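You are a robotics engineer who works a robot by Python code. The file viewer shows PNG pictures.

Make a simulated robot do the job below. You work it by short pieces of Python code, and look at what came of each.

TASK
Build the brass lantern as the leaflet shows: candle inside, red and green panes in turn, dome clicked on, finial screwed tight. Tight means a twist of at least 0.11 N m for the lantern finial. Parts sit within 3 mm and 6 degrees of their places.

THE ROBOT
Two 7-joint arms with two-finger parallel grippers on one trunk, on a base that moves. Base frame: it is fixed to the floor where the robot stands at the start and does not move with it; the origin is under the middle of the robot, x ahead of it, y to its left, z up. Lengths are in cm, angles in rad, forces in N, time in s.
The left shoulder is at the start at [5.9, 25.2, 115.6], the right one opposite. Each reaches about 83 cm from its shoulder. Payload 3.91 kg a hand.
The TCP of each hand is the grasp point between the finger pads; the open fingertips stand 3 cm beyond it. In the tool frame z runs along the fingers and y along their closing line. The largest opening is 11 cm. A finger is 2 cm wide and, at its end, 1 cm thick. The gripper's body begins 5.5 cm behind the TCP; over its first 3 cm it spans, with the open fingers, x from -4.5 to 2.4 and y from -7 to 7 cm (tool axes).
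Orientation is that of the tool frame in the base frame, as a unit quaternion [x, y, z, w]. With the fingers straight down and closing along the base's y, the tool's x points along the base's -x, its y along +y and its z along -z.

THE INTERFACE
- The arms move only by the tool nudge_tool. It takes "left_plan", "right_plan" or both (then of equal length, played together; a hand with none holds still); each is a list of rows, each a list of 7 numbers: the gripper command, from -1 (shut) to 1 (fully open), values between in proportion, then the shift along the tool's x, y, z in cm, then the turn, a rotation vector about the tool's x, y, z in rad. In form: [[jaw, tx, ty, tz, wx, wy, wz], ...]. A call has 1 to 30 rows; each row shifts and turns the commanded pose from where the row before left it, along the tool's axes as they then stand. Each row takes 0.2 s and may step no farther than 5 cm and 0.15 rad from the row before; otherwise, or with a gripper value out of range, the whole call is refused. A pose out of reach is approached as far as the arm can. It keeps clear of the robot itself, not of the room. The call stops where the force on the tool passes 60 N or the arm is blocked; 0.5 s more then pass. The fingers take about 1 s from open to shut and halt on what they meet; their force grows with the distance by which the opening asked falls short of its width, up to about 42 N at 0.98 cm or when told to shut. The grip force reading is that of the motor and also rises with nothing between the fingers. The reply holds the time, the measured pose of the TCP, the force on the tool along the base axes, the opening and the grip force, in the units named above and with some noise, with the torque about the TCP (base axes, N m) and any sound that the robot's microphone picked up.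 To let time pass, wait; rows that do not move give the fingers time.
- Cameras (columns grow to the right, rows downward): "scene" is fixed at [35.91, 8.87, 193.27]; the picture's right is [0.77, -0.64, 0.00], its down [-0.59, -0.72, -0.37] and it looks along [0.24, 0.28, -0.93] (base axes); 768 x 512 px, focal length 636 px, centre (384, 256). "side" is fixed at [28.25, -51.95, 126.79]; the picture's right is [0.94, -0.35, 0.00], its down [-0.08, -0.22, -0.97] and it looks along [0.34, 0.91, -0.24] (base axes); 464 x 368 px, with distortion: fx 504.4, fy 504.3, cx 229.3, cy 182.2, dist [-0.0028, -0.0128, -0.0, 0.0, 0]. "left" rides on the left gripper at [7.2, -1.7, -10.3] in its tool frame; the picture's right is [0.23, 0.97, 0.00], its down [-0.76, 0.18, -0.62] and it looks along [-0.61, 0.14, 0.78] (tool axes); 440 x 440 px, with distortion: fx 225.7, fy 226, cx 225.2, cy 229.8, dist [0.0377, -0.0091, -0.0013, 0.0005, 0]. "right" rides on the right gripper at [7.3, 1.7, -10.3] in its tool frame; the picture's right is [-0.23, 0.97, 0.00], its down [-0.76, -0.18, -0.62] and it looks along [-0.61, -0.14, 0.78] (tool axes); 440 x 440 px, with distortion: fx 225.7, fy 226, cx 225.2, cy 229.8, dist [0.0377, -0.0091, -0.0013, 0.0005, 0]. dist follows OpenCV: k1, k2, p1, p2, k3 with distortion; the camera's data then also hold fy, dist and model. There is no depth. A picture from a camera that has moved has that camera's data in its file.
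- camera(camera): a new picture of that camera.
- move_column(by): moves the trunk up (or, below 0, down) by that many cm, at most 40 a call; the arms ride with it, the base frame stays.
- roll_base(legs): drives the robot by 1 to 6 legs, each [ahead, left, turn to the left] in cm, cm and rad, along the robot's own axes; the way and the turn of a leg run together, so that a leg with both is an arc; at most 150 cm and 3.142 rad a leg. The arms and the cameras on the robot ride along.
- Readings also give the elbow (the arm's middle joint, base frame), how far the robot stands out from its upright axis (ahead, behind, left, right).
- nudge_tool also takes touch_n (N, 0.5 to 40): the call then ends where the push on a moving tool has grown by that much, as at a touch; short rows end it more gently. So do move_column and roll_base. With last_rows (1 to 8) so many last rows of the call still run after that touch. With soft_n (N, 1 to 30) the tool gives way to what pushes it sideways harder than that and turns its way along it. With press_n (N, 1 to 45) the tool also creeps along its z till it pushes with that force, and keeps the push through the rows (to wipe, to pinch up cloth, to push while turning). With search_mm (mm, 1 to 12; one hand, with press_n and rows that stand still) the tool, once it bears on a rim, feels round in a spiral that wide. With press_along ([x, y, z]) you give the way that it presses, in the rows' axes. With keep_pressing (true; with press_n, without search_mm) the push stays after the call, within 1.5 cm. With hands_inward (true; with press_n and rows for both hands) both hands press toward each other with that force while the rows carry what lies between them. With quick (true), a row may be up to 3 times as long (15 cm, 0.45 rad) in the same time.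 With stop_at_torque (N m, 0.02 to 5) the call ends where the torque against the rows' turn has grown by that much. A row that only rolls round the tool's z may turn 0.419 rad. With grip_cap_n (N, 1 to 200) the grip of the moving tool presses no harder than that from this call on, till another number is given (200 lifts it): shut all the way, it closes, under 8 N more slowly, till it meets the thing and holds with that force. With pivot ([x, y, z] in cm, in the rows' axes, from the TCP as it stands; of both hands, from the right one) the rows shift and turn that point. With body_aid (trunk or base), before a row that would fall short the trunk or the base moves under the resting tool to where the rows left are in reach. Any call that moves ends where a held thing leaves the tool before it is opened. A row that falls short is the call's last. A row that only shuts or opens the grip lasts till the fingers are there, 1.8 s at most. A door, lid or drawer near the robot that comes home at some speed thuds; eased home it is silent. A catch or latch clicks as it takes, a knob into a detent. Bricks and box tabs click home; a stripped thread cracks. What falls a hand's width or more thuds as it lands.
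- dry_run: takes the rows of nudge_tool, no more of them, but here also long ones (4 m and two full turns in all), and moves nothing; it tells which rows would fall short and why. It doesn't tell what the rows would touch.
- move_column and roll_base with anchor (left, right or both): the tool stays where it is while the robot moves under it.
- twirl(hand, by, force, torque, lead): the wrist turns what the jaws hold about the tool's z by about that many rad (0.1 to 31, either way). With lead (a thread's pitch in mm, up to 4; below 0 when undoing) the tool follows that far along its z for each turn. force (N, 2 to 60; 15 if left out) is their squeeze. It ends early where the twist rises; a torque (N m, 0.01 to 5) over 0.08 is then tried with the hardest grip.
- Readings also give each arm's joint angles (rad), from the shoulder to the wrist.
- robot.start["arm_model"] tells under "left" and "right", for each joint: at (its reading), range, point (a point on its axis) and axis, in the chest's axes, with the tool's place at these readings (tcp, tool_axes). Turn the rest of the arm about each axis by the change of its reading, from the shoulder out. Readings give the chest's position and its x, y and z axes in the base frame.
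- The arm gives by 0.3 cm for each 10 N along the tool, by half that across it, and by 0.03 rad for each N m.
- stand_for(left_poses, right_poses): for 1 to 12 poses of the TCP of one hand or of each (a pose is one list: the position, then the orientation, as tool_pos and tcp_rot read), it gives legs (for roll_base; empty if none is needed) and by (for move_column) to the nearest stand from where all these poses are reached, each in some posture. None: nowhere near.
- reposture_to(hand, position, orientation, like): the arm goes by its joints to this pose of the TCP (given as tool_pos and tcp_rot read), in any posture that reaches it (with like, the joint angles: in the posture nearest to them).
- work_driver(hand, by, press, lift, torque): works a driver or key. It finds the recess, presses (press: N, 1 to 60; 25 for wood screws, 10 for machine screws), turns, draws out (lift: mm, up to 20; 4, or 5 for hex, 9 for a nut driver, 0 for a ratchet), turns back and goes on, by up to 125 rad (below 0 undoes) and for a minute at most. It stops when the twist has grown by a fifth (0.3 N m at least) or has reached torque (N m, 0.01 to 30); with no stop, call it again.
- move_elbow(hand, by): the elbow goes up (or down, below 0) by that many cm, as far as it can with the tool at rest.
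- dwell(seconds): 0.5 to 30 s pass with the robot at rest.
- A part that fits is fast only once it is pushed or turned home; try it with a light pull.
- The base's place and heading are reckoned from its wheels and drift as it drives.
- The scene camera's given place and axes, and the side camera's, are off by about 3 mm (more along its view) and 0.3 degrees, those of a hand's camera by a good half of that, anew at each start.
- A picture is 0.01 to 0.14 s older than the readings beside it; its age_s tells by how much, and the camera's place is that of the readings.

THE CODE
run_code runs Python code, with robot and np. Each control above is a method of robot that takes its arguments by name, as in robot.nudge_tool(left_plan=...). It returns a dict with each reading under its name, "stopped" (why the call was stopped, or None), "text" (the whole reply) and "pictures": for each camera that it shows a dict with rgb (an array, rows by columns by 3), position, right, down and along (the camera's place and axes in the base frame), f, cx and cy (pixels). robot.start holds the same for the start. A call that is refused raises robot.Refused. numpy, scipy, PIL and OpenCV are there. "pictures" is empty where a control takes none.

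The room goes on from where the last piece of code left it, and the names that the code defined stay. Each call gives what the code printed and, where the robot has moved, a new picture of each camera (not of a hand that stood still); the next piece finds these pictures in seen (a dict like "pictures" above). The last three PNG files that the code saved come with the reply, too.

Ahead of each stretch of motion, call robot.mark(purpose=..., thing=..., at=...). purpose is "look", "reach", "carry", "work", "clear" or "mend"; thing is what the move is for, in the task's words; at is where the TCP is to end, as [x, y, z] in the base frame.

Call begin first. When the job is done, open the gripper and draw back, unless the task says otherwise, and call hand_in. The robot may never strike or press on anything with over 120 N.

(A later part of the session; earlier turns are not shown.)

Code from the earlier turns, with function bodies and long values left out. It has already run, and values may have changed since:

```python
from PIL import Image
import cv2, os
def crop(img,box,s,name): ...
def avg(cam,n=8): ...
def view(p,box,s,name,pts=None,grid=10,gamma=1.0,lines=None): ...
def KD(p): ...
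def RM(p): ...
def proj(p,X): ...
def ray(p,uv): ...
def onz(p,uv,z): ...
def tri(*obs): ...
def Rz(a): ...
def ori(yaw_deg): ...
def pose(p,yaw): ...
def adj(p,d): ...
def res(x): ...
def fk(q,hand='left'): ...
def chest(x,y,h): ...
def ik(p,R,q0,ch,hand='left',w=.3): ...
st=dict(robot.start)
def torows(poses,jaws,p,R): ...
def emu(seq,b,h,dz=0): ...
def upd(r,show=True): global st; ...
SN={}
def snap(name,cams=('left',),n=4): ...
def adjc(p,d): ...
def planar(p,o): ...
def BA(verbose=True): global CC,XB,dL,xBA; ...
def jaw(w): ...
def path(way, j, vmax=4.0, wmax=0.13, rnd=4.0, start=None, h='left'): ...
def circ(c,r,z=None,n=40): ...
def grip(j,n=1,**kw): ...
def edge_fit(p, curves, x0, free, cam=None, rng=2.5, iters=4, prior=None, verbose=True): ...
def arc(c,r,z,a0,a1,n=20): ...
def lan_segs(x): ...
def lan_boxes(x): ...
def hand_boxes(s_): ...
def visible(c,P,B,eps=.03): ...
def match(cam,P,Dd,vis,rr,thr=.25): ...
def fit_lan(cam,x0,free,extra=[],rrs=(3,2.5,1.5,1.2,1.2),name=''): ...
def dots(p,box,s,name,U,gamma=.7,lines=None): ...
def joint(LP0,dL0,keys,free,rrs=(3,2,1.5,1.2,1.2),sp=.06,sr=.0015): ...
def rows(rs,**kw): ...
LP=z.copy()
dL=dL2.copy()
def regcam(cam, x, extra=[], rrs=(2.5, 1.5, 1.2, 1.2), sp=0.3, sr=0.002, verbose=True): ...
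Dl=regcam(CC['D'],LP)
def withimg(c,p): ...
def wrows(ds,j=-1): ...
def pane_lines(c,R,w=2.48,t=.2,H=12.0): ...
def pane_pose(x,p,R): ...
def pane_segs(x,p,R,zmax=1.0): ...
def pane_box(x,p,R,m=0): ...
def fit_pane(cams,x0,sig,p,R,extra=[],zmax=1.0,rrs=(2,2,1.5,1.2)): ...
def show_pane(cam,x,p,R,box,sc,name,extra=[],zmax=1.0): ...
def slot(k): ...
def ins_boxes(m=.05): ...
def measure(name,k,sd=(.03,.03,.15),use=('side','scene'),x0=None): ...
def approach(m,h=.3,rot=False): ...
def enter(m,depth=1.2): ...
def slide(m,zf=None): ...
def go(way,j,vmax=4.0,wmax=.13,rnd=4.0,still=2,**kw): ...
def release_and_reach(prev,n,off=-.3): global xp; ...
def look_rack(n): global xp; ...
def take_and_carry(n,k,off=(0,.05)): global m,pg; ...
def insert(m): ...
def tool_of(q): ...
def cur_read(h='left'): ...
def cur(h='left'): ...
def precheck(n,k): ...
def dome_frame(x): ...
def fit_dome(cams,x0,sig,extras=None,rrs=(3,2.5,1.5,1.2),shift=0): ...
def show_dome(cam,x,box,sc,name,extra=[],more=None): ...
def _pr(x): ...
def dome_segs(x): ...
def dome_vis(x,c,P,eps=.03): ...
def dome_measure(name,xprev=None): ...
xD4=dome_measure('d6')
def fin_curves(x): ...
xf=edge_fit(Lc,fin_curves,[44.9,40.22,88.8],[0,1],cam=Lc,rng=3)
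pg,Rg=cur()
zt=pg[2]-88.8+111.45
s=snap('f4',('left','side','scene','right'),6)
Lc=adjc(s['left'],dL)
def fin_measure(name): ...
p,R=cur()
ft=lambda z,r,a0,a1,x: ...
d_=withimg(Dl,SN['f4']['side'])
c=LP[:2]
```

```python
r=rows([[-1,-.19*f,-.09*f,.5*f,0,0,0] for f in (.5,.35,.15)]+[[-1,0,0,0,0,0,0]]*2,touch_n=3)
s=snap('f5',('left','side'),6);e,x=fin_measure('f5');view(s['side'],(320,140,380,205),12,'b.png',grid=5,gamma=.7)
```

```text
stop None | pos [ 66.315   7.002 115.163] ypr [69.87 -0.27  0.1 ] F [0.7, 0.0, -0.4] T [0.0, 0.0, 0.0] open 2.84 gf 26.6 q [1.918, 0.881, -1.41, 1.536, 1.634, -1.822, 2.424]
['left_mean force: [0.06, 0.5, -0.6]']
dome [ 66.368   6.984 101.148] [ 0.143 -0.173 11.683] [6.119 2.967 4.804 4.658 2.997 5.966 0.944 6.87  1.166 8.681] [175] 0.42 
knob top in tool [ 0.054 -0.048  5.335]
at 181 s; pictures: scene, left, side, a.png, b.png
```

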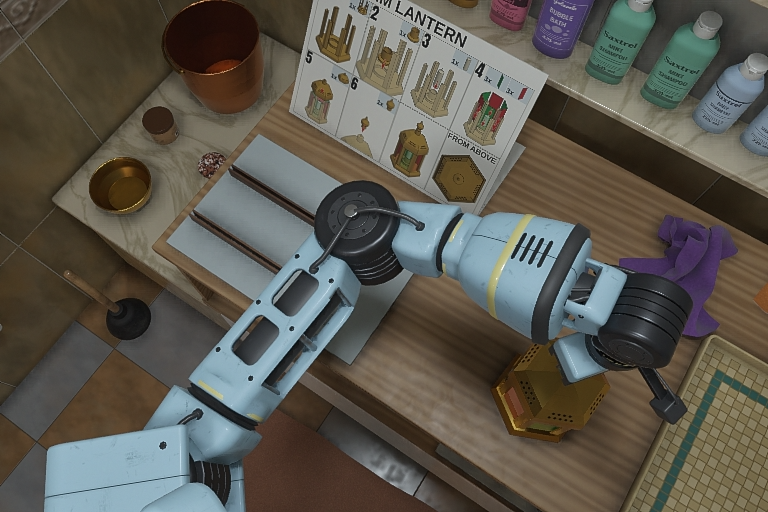

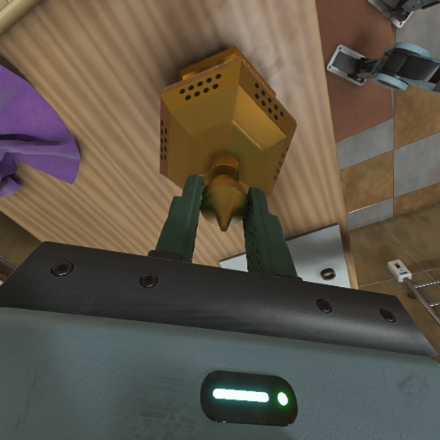

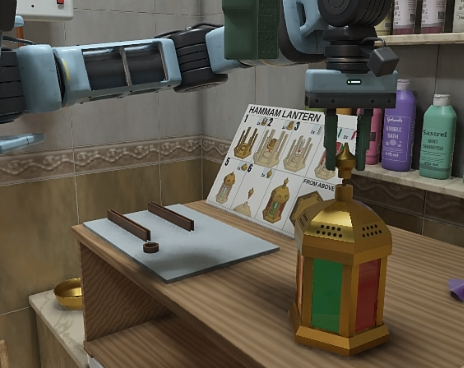

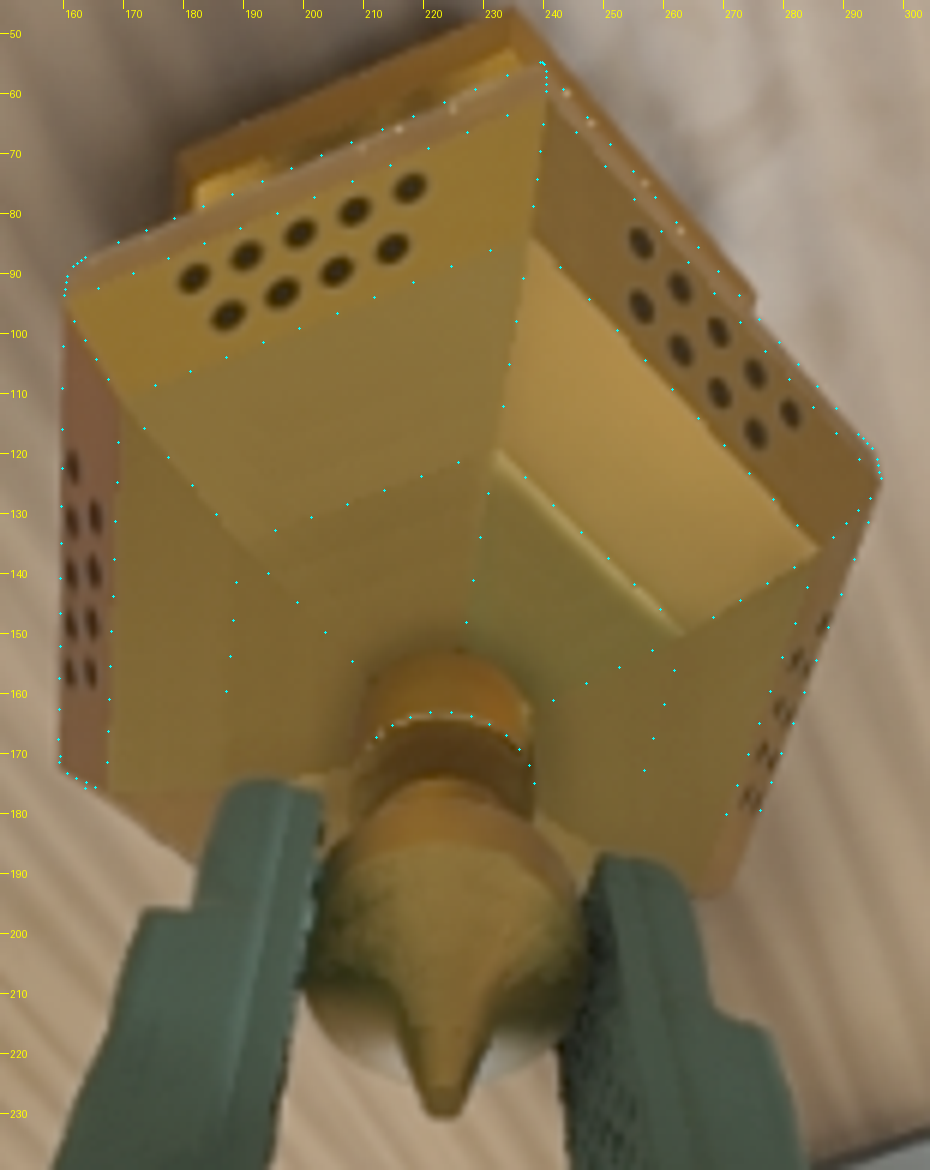

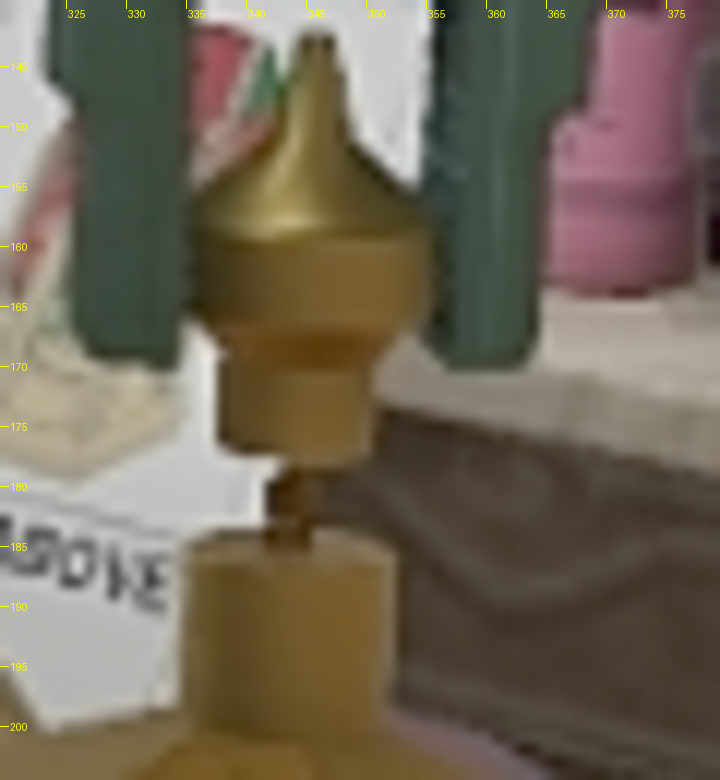

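```python
r=rows([[-1,0.01,-.02,.12,0,0,0]]+[[-1,0,0,.1,0,0,0]]*13,touch_n=3)
s=snap('f6',('left','side'),6);e,x=fin_measure('f6');view(s['side'],(320,140,380,205),12,'b.png',grid=5,gamma=.7);os.remove('a.png')
```

```text
stop stopped in row 10 (left hand): the force on the tool changed by as much as was asked; the commanded pose now lies on the row's line, as far along as the tool got | pos [ 66.372   6.927 114.239] ypr [69.9  -0.14  0.22] F [0.1, 0.2, -0.6] T [0.01, 0.0, -0.01] open 2.84 gf 26.9 q [1.902, 0.887, -1.412, 1.545, 1.625, -1.808, 2.426]
["stopped in row 10 (left hand): the force on the tool changed by as much as was asked; the commanded pose now lies on the row's line, as far along as the tool got"]
dome [ 66.366   6.846 101.089] [ 0.102 -0.087 11.661] [6.119 2.967 4.804 4.658 2.997 5.966 0.944 6.87  1.166 8.681] [177] 0.38 
knob top in tool [ 0.108 -0.032  4.47 ]
at 183 s; pictures: scene, left, side, b.png
```

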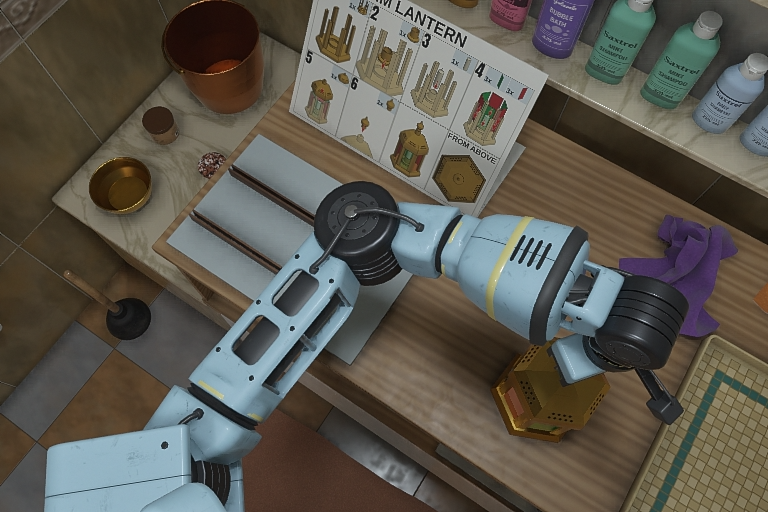

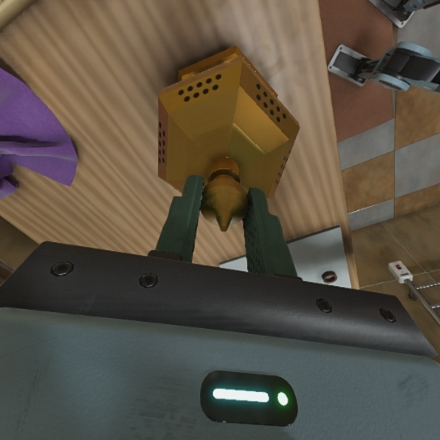

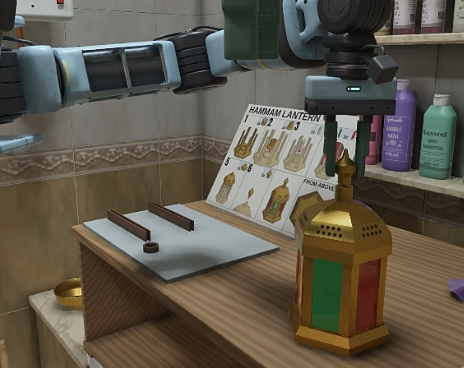

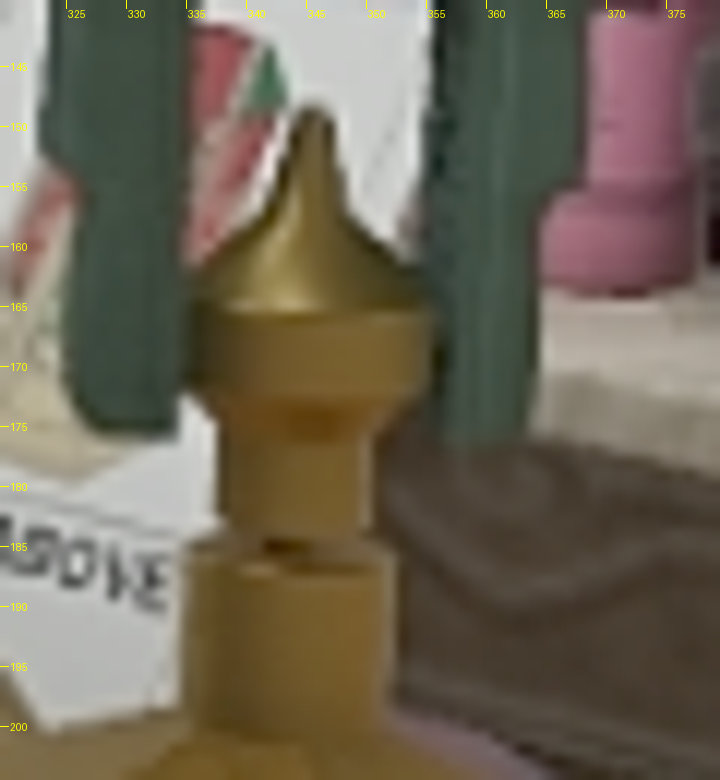

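```python
p,R=cur();robot.mark(purpose='work',thing='finial',at=[p[0],p[1],p[2]-.25])
rs=[[-1,0,0,0,0,0,w] for w in [0.0,.1,.18]+[.24]*18+[.15]]
print(robot.dry_run(left_plan=rs)['text'])
r=rows(rs,press_n=3,stop_at_torque=.1,grip_cap_n=10)
s=snap('f7',('left','side'),6);e,x=fin_measure('f7');view(s['side'],(320,140,380,205),12,'b.png',grid=5,gamma=.7)
```

```text
every row is in reach
stop None | pos [ 66.241   6.954 114.073] ypr [157.73   0.03   0.04] F [0.5, -0.8, 3.0] T [0.0, -0.01, -0.01] open 2.9 gf 10.0 q [1.77, 0.869, -1.218, 1.552, 1.538, -1.892, -2.321]
['heard: pop']
dome [ 66.334   6.968 101.015] [ 0.138 -0.072 10.493] [6.119 2.968 4.804 4.658 2.997 5.966 0.944 6.87  1.166 8.681] [156] 0.41 
knob top in tool [ 0.077 -0.028  4.377]
at 188 s; pictures: scene, left, side, a.png, b.png
```

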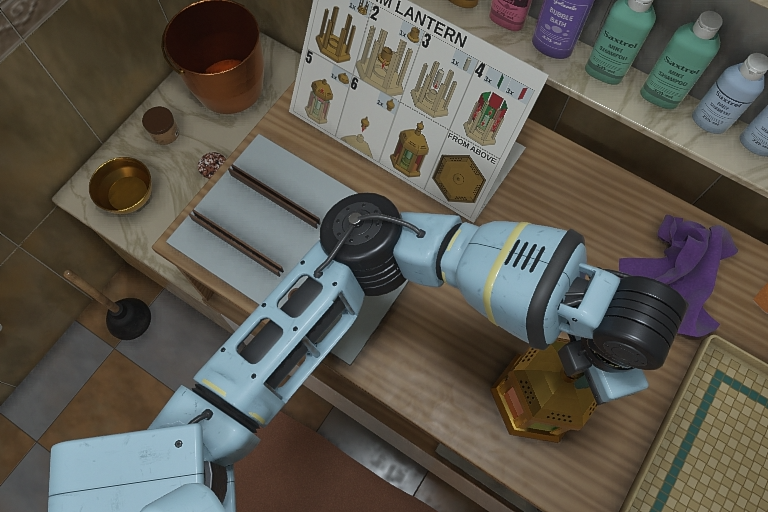

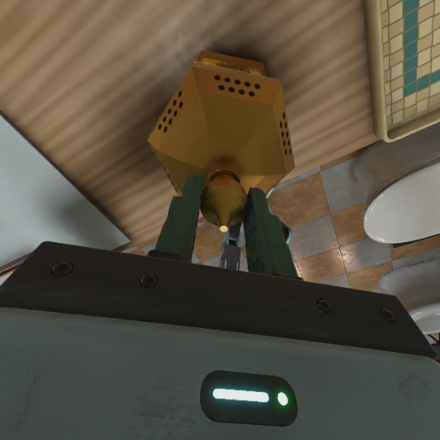

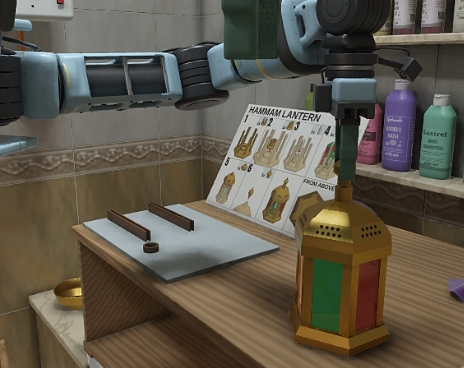

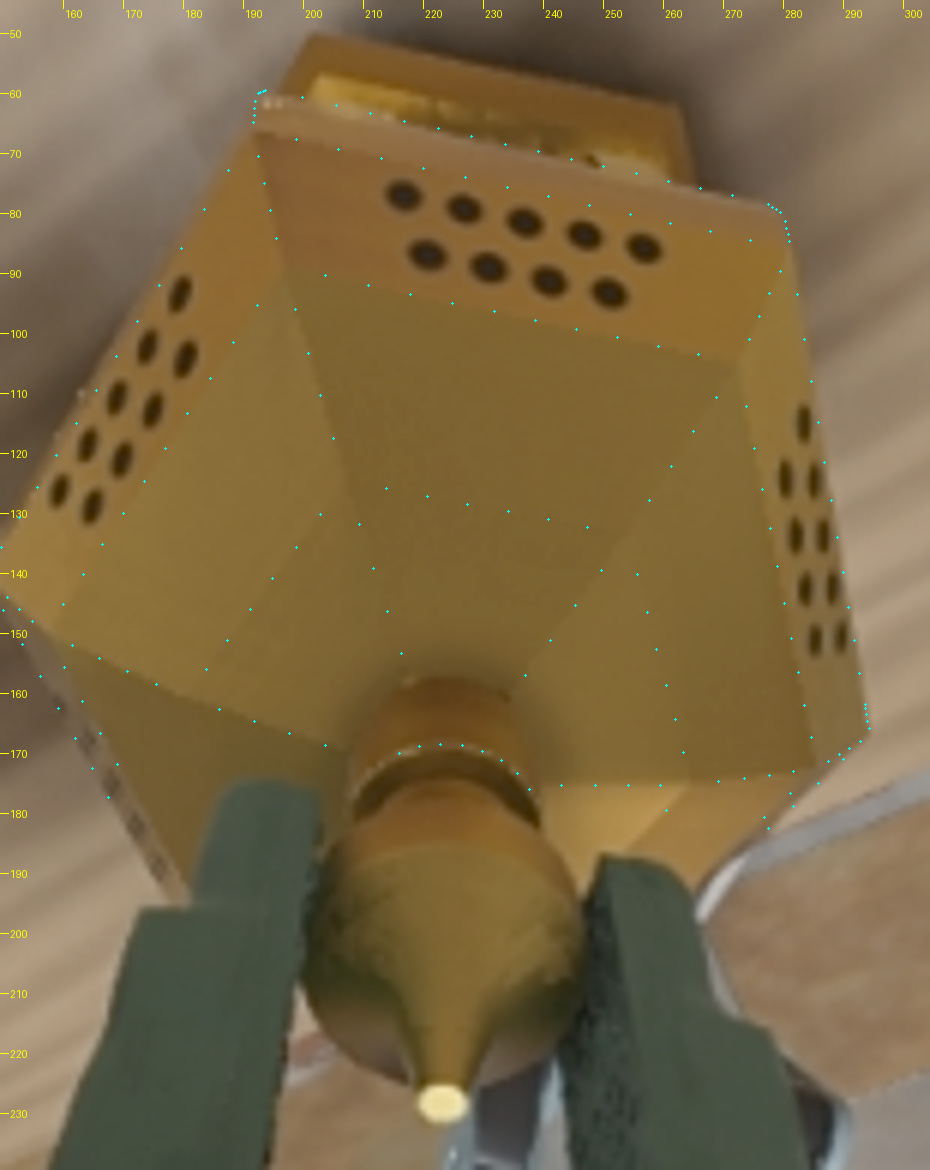

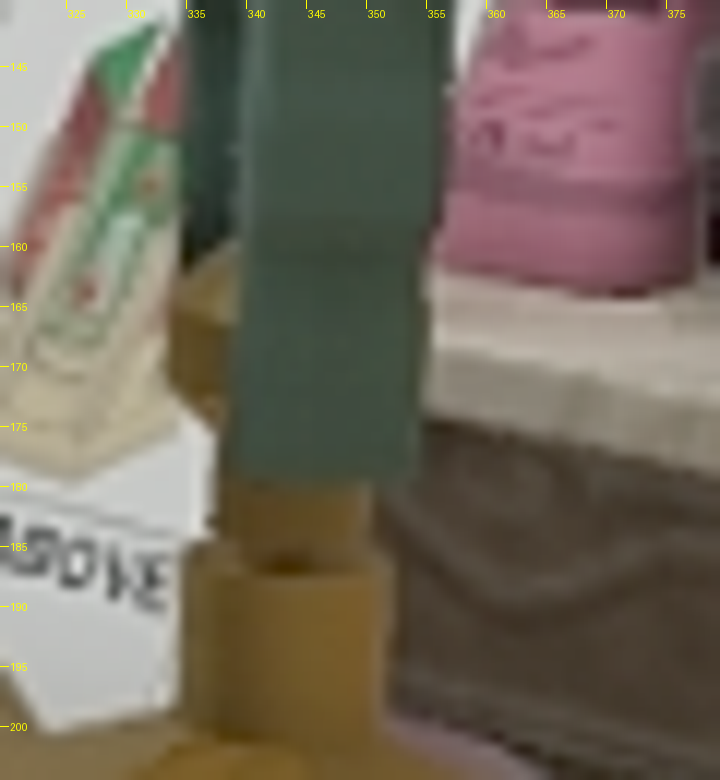

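```python
print(r['text'])
s=snap('f7',('left','side','scene'),8)
def state(name):
    s=SN[name];hb=hand_boxes(s['st'])
    db=[(xD4[:3],Rz(LP[2]+np.pi/6+k*np.pi/3),[-6.25,-3.65,-.2],[6.25,3.65,3]) for k in range(3)]
    xl=fit_lan(withimg(Dl,s['side']),LP,[0,1,2],ins_boxes()+db,rrs=(2.5,1.5,1.2),name=name+' base')
    x,_=fit_dome([withimg(Dl,s['side'])],xD4,[.1,.1,.2,.01,.01,.03]+[.001]*10,[hb]);return xl,x
for n in ('f1','f6','f7'):state(n)
a=SN['f6']['side']['rgb'].astype(float);b=SN['f7']['side']['rgb'].astype(float)
view(np.clip(128+3*(b-a),0,255).astype(np.uint8),(280,170,400,365),5,'a.png')
view(SN['f6']['side'],(280,170,400,365),5,'b.png',gamma=.7);view(SN['f7']['side'],(280,170,400,365),5,'c.png',gamma=.7)
```

```text
t: 188.2
left_tool_pos: [66.21, 6.93, 114.22]
left_tcp_rot: [0.981, -0.193, 0.001, 0.002]
left_contact_force: [0.5, -0.8, 3.0]
left_wrist_torque: [0.0, -0.01, -0.01]
left_opening: 2.9
left_grip_force: 10.0
left_joint angles: [1.77, 0.869, -1.218, 1.552, 1.538, -1.892, -2.321]
left_elbow: [53.17, 33.09, 123.55]
right_tool_pos: [43.75, -15.5, 129.8]
right_tcp_rot: [0.265, 0.964, 0.001, 0.002]
right_contact_force: [0.1, -0.5, -0.3]
right_wrist_torque: [-0.02, -0.01, 0.04]
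right_opening: 11.0
right_grip_force: 0.0
right_joint angles: [2.147, 0.054, -1.232, 1.274, -1.328, 1.993, -1.81]
right_elbow: [22.26, -33.63, 135.46]
left joints allow a turn about the tool's z of: [0.524, -5.236]
trunk travel left (down, up): [-48.7, 2.7]
robot x, y, heading: [5.68, 4.83, -0.534]
stands out: [60.6, 28.0, 56.4, 31.8]
chest position: [6.06, 4.31, 123.8]
chest axes: [[0.8353, -0.4969, -0.2355], [0.5113, 0.8594, 0.0001], [0.2024, -0.1205, 0.9719]]
heard: pop
f1 base {'cx': 66.29, 'cy': 6.741, 'th': 11.664} 147 0.21
dome [ 66.158   6.561 101.22 ] [ 0.291 -0.289 11.747] [6.119 2.967 4.804 4.658 2.997 5.966 0.944 6.87  1.166 8.681] [239] 0.38 
f6 base {'cx': 66.291, 'cy': 6.741, 'th': 11.687} 148 0.21
dome [ 66.165   6.571 101.201] [ 0.29  -0.204 11.713] [6.119 2.968 4.804 4.658 2.997 5.966 0.944 6.87  1.166 8.681] [218] 0.43 
f7 base {'cx': 66.288, 'cy': 6.744, 'th': 11.717} 149 0.22
dome [ 66.168   6.607 101.142] [ 0.242 -0.254 10.588] [6.119 2.967 4.804 4.658 2.997 5.966 0.944 6.87  1.166 8.681] [210] 0.42
at 188 s; pictures: a.png, b.png, c.png
```

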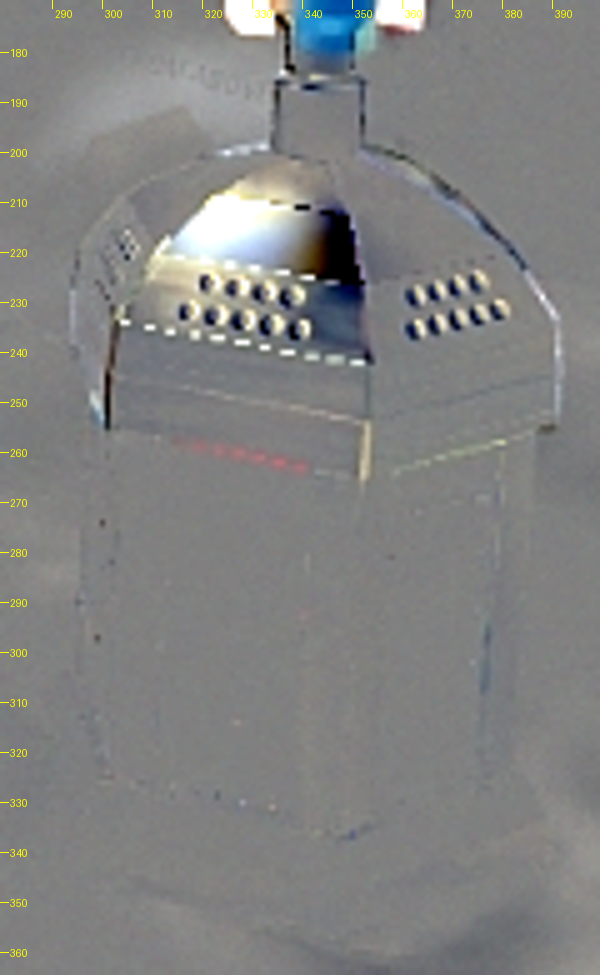

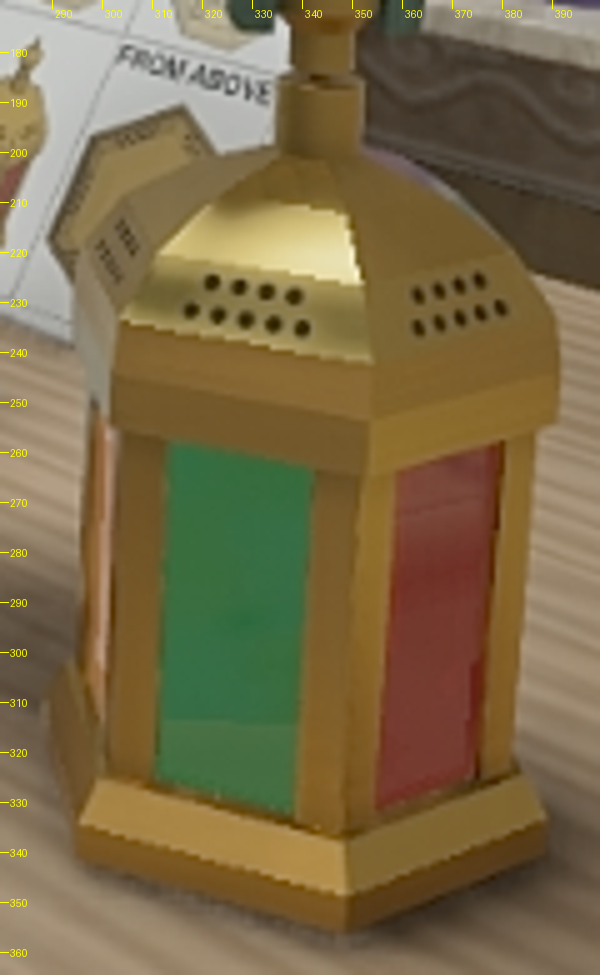

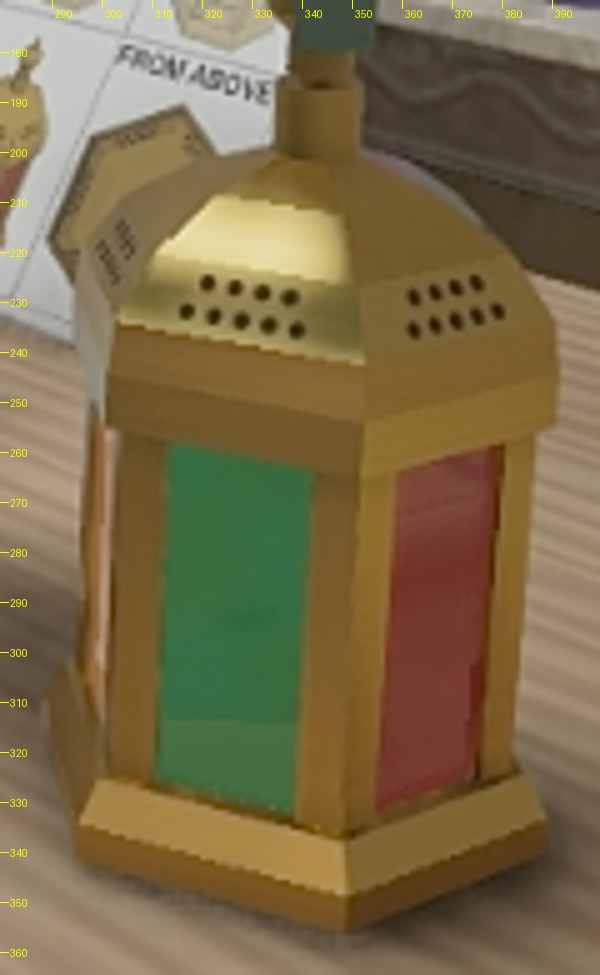

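```python
p,R=cur();robot.mark(purpose='work',thing='finial',at=[p[0],p[1],p[2]-.15])
r=upd(robot.twirl(hand='left',by=10,force=3,torque=.05,lead=1.0));print(r['text'].split('chest axes')[1])
s=snap('f8',('left','side','scene'),8);e,x=fin_measure('f8');state('f8');view(s['side'],(320,140,380,205),12,'b.png',grid=5,gamma=.7)
```

```text
stop it has come off its thread and is still held | pos [ 66.316   6.865 114.112] ypr [-32.53   0.27   0.38] F [-0.4, 0.3, -0.7] T [0.02, 0.02, -0.04] open 2.9 gf 5.2 q [1.607, 0.808, -0.963, 1.548, 1.403, -2.03, 0.627]
: [[0.8352, -0.4968, -0.2357], [0.5113, 0.8594, 0.0], [0.2026, -0.1205, 0.9718]]
fingers rolled: 3.316
strokes: 3
stopped: it has come off its thread and is still held
dome [ 66.306   6.88  101.065] [ 0.129 -0.125 10.69 ] [6.119 2.968 4.804 4.658 2.997 5.966 0.944 6.87  1.166 8.681] [154] 0.47 
knob top in tool [ 0.001 -0.048  4.367]
f8 base {'cx': 66.295, 'cy': 6.737, 'th': 11.551} 143 0.18
dome [ 66.166   6.599 101.148] [ 0.213 -0.265 10.666] [6.119 2.967 4.804 4.658 2.997 5.966 0.944 6.87  1.166 8.681] [212] 0.43
at 203 s; pictures: scene, left, side, a.png, b.png
```

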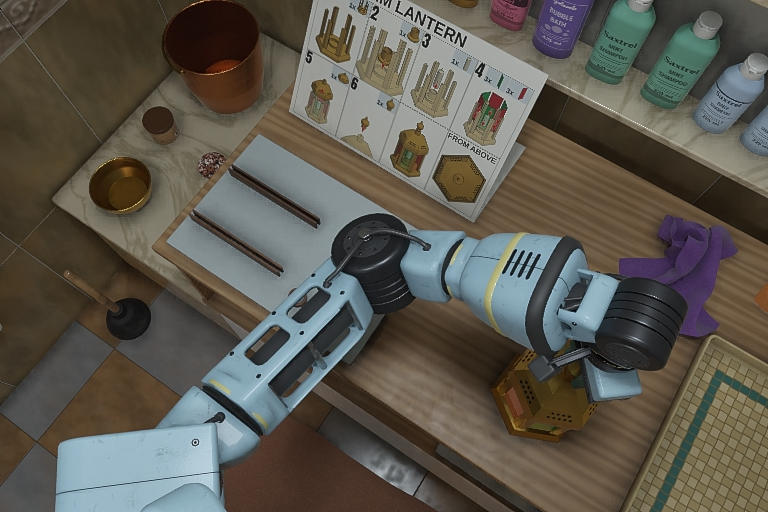

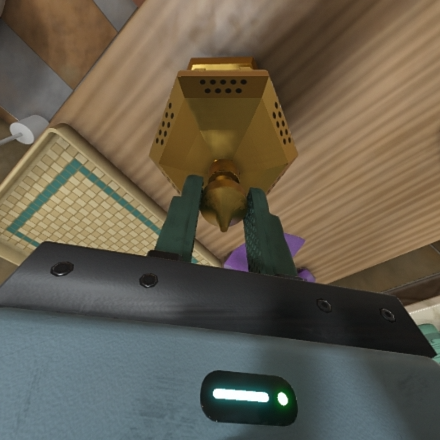

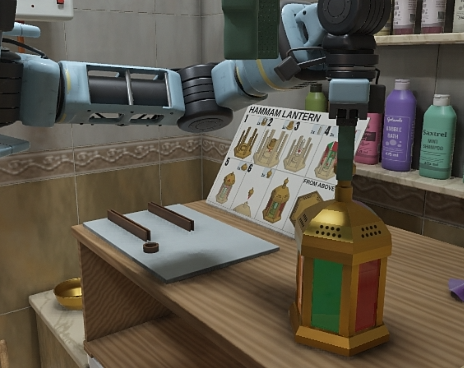

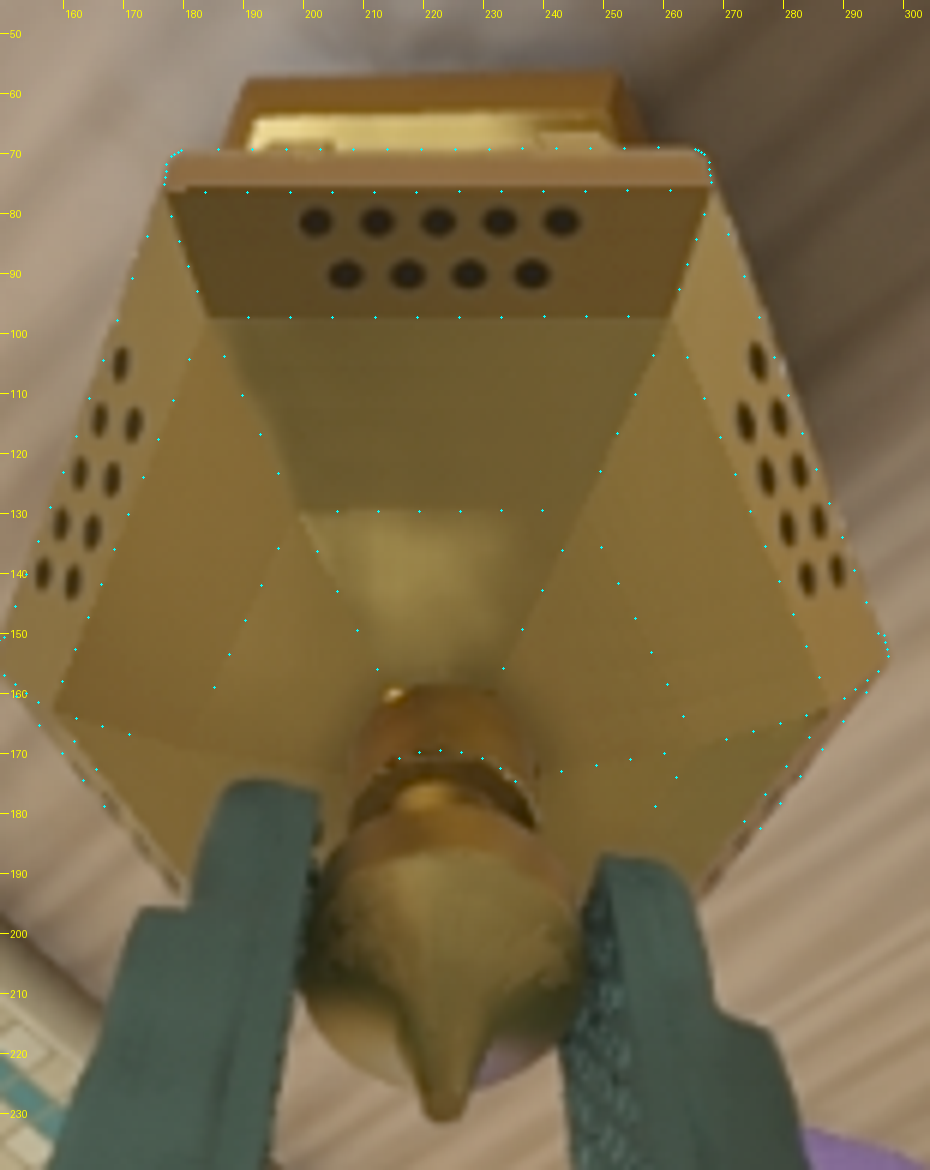

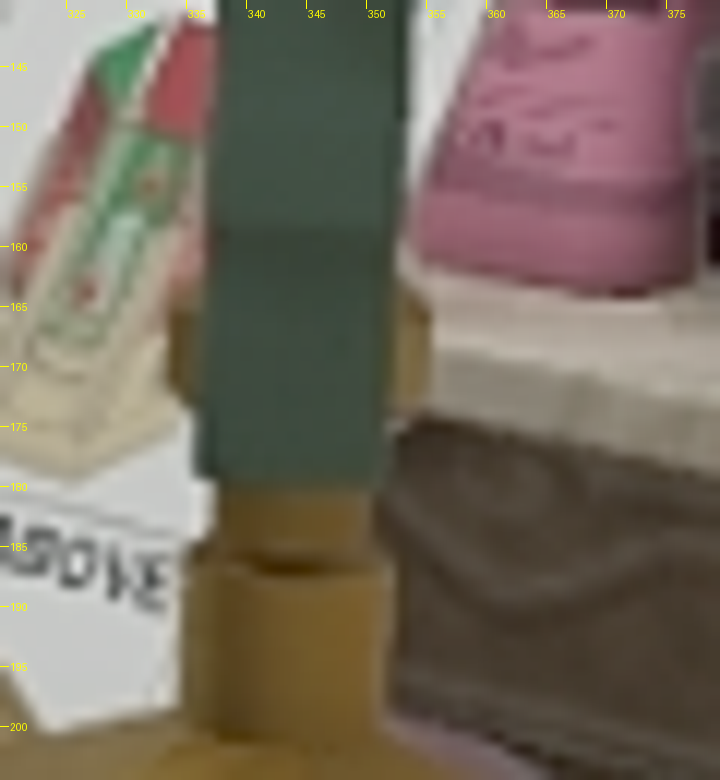

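```python
ims=[]
for n in ('f6','f7','f8'):
    view(SN[n]['side'],(330,158,358,194),16,'t.png',grid=2,gamma=.6);ims.append(np.array(Image.open('t.png')))
os.remove('t.png');Image.fromarray(np.hstack(ims)).save('a.png')
ims=[]
for n in ('f6','f7','f8'):
    view(SN[n]['left'],(200,155,246,235),10,'t.png',grid=5,gamma=.6);ims.append(np.array(Image.open('t.png')))
    s=SN[n];Lc=adjc(s['left'],dL);p,R=tool_of(s['left'])
    for z,r_,a0,a1 in [(4.2,.88,-45,20),(-.7,.17,90,270)]:edge_fit(Lc,lambda x:[ft(z,r_,a0,a1,x)],[0,0],[0,1],cam=Lc,rng=2)
    print(SN[n]['side']['rgb'][180:190,342:346,0].mean(1).round(0),SN[n]['side']['rgb'][162:180,334:336,2].mean(1).round(0))
os.remove('t.png');Image.fromarray(np.hstack(ims)).save('b.png')
print(r['text'])
```

```text
fit [ 0.049 -0.038] n 10 / 10 med 0.11201077978268864
fit [ 0.041 -0.017] n 10 / 10 med 0.10291860809942893
[74. 75. 76. 77. 70. 38. 52. 67. 80. 78.] [ 32.  28.  30.  27.  25.  26.  24.  26.  24.  20.  32.  92. 108. 116. 138. 178. 178. 177.]
fit [ 0.038 -0.003] n 10 / 10 med 0.11549821695978792
fit [-0.002 -0.016] n 10 / 10 med 0.17368488330802903
[46. 54. 58. 59. 59. 56. 45. 41. 74. 76.] [ 42.  49.  44.  32.  20.  20.  20.  20.  22.  20.  37.  84. 130. 149. 162. 179. 180. 180.]
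fit [-0.017 -0.037] n 10 / 10 med 0.048710876440785374
fit [ 0.001 -0.008] n 10 / 10 med 0.144851913489207
[44. 57. 62. 64. 64. 66. 47. 35. 68. 76.] [ 88.  64.  48.  39.  21.  21.  22.  20.  22.  22.  34.  74. 126. 146. 158. 173. 174. 178.]
t: 203.3
left_tool_pos: [66.24, 6.92, 114.17]
left_tcp_rot: [0.28, 0.96, 0.003, -0.001]
left_contact_force: [-0.4, 0.3, -0.7]
left_wrist_torque: [0.02, 0.02, -0.04]
left_opening: 2.9
left_grip_force: 5.2
left_joint angles: [1.607, 0.808, -0.963, 1.548, 1.403, -2.03, 0.627]
left_elbow: [53.09, 31.7, 120.01]
right_tool_pos: [43.77, -15.5, 129.78]
right_tcp_rot: [0.265, 0.964, 0.001, 0.002]
right_contact_force: [-0.4, 0.9, 0.9]
right_wrist_torque: [0.02, -0.01, -0.02]
right_opening: 11.0
right_grip_force: 0.1
right_joint angles: [2.147, 0.054, -1.232, 1.274, -1.328, 1.993, -1.81]
right_elbow: [22.26, -33.63, 135.46]
trunk travel left (down, up): [-48.7, 2.7]
robot x, y, heading: [5.68, 4.83, -0.534]
stands out: [56.3, 28.0, 55.5, 31.8]
chest position: [6.08, 4.31, 123.8]
chest axes: [[0.8352, -0.4968, -0.2357], [0.5113, 0.8594, 0.0], [0.2026, -0.1205, 0.9718]]
fingers rolled: 3.316
strokes: 3
stopped: it has come off its thread and is still held
at 203 s; pictures: a.png, b.png
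```

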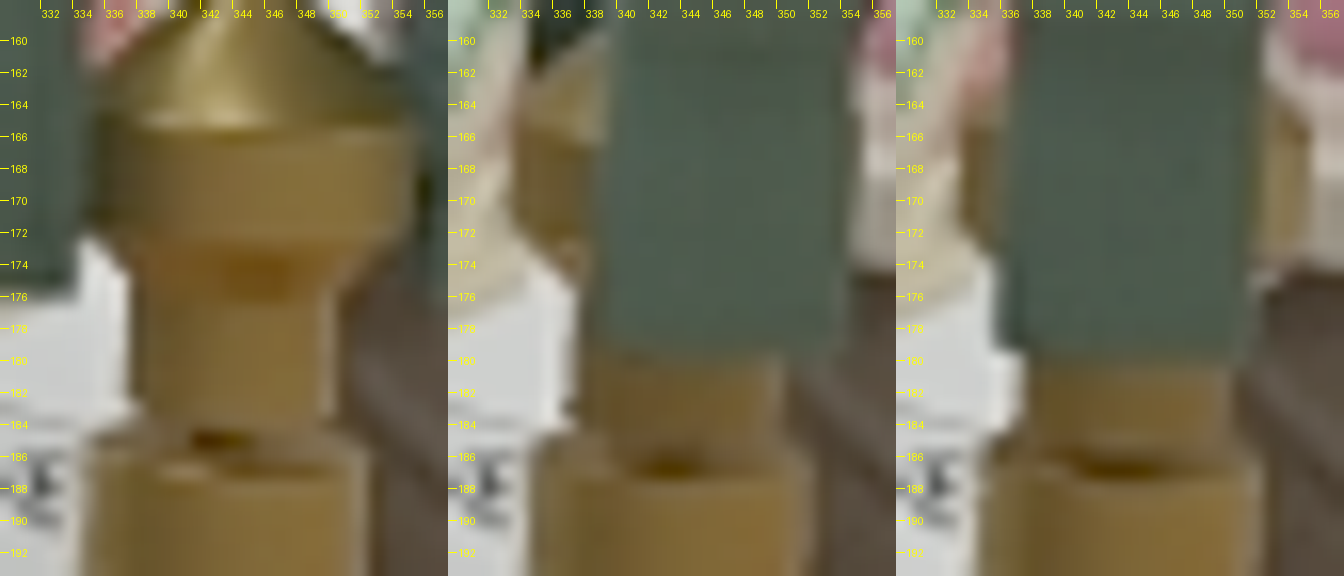

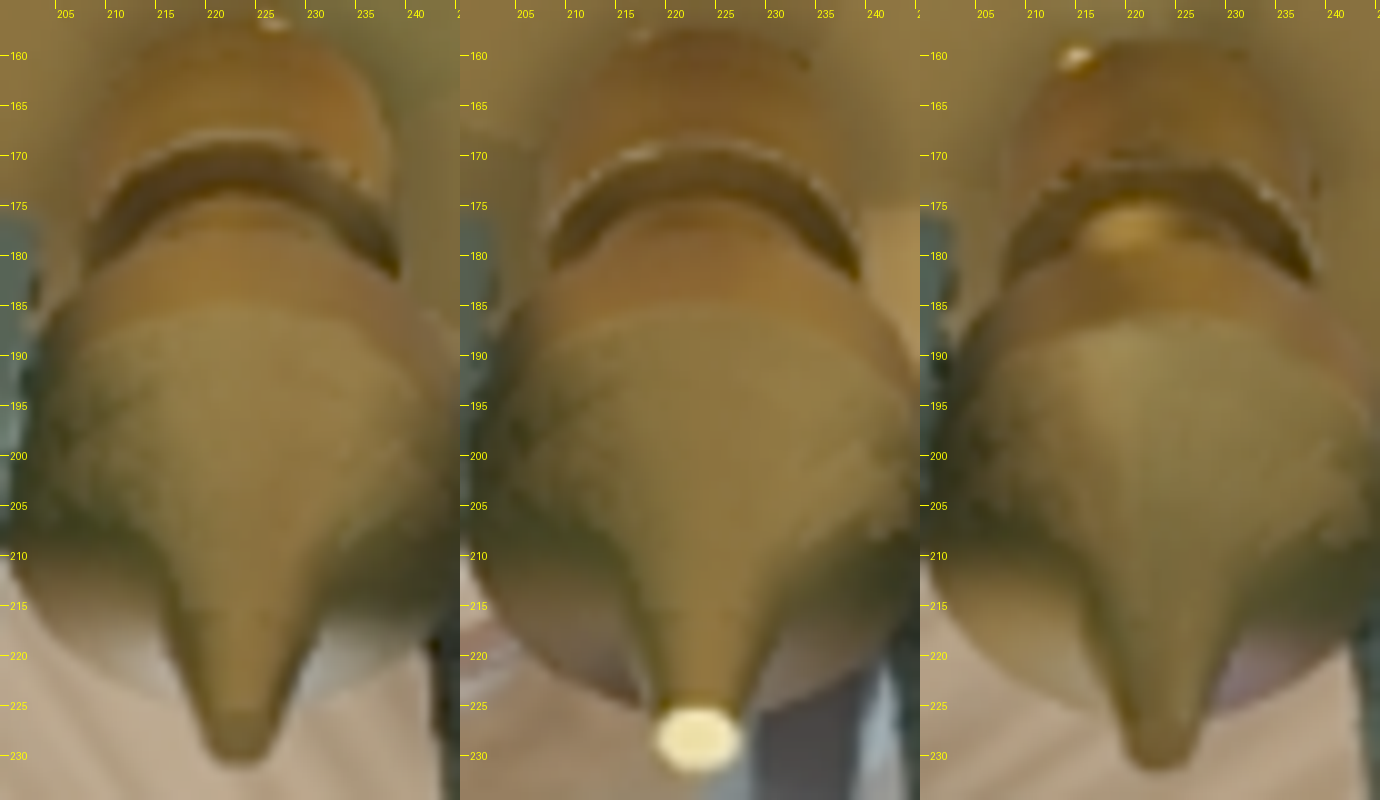

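```python
p,R=cur();robot.mark(purpose='mend',thing='finial',at=list(p))
r=upd(robot.move_elbow(hand='left',by=8));print(st['left_elbow'],r['text'].split('chest axes')[1].split('\n')[1:])
robot.mark(purpose='work',thing='finial',at=list(p))
rs=[[-1,0,0,w*.1/6.28,0,0,w] for w in [.08]+[.16]*13+[.08]]
r=rows(rs,stop_at_torque=.06,grip_cap_n=5)
s=snap('f9',('left','side','scene'),8);e,x=fin_measure('f9');state('f9');view(s['side'],(330,140,358,194),16,'b.png',grid=2,gamma=.6);os.remove('a.png')
```

```text
stop None | pos [ 66.304   6.868 114.11 ] ypr [-32.49   0.28   0.36] F [0.3, -0.5, 1.2] T [-0.04, -0.02, 0.01] open 2.89 gf 7.8 q [1.969, 0.89, -1.52, 1.546, 1.669, -1.756, 0.637]
[52.5, 33.86, 127.22] []
stop None | pos [ 66.283   6.912 114.054] ypr [-160.91    0.26   -0.27] F [1.3, -1.3, 0.7] T [-0.02, -0.05, 0.02] open 2.89 gf 7.6 q [1.951, 0.894, -1.491, 1.553, 1.653, -1.766, -1.6]
dome [ 66.322   6.955 101.052] [ 0.155 -0.127 10.415] [6.119 2.967 4.804 4.658 2.997 5.966 0.944 6.87  1.166 8.681] [137] 0.38 
knob top in tool [0.006 0.009 4.322]
f9 base {'cx': 66.301, 'cy': 6.74, 'th': 11.569} 147 0.2
dome [ 66.178   6.612 101.157] [ 0.104 -0.419 10.528] [6.119 2.968 4.804 4.658 2.997 5.966 0.944 6.87  1.166 8.681] [216] 0.46
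at 208 s; pictures: scene, left, side, b.png
```

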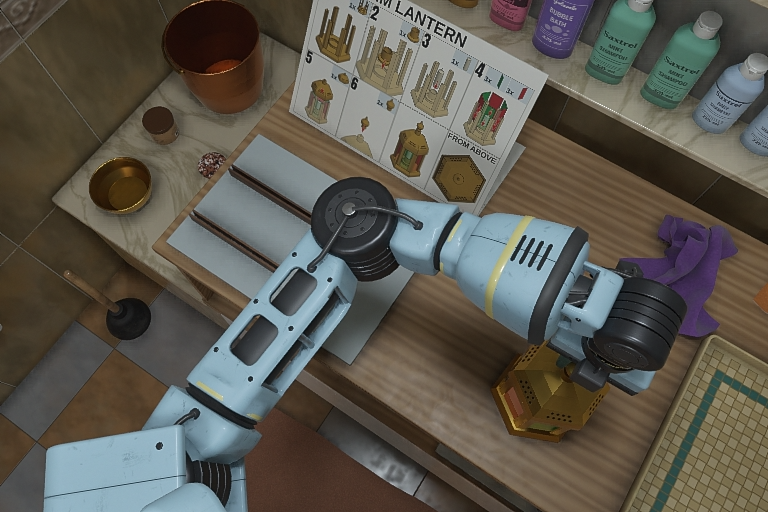

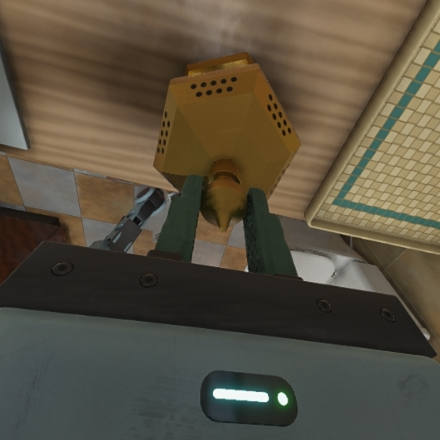

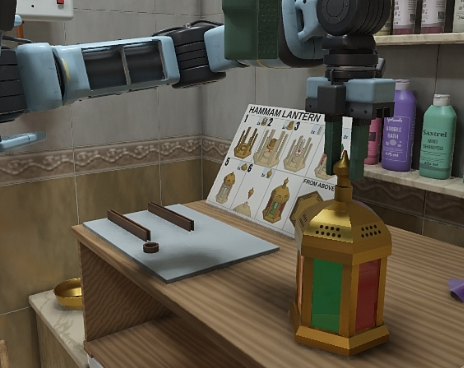

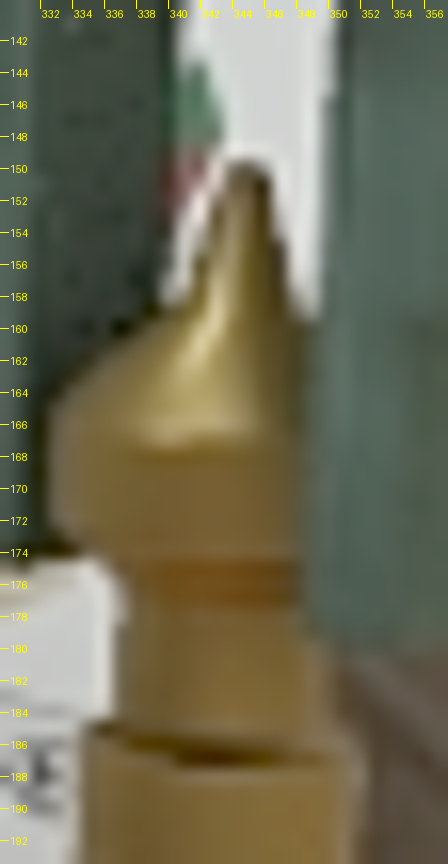

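```python
def windback(a):
    n=int(np.ceil(a/.4));j=jaw(3.8)
    return rows([[j,0,0,0,0,0,0]]+[[j,0,0,0,0,0,-a/n]]*n)
r=windback(3.3)
s=snap('f10',('left','side'),6);e,x=fin_measure('f10');view(s['side'],(330,140,358,194),16,'c.png',grid=2,gamma=.6)
r=rows([[jaw(3.4),e[0]-.03,e[1]+.02,0,0,0,0],[-1,0,0,0,0,0,0]],grip_cap_n=5)
rs=[[-1,0,0,w*.1/6.28,0,0,w] for w in [.06]+[.12]*26+[.06]]
r=rows(rs,stop_at_torque=.05)
s=snap('f11',('left','side','scene'),8);e,x=fin_measure('f11');state('f11');view(s['side'],(330,140,358,194),16,'b.png',grid=2,gamma=.6);os.remove('a.png')
```

```text
stop None | pos [ 66.367   6.908 114.165] ypr [28.23  0.12  0.53] F [-0.4, 0.0, 0.5] T [-0.03, 0.05, 0.03] open 3.79 gf 0.0 q [1.986, 0.888, -1.546, 1.541, 1.684, -1.745, 1.693]
['heard: snap']
dome [ 66.339   6.861 101.108] [ 0.157 -0.12  10.454] [6.119 2.968 4.804 4.658 2.997 5.966 0.944 6.87  1.166 8.681] [158] 0.41 
knob top in tool [ 0.065 -0.081  4.377]
stop None | pos [ 66.177   6.954 114.06 ] ypr [28.17  0.07  0.45] F [-1.0, -1.3, 1.0] T [0.02, 0.0, 0.0] open 2.92 gf 5.0 q [1.984, 0.888, -1.546, 1.543, 1.682, -1.744, 1.693]
stop None | pos [ 66.232   6.712 114.094] ypr [-157.55    0.32   -0.33] F [0.6, 0.0, 0.1] T [0.01, 0.0, 0.01] open 2.92 gf 5.4 q [1.936, 0.887, -1.473, 1.546, 1.644, -1.777, -1.545]
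['heard: pop']
dome [ 66.25    6.797 101.146] [ 0.233 -0.179 10.524] [6.119 2.967 4.804 4.658 2.997 5.966 0.944 6.87  1.166 8.681] [125] 0.3 
knob top in tool [-0.013 -0.025  4.268]
f11 base {'cx': 66.289, 'cy': 6.745, 'th': 11.67} 146 0.21
dome [ 66.176   6.576 101.175] [ 0.457 -0.381 10.437] [6.119 2.967 4.804 4.658 2.997 5.966 0.944 6.87  1.166 8.681] [220] 0.47
at 218 s; pictures: scene, left, side, c.png, b.png
```

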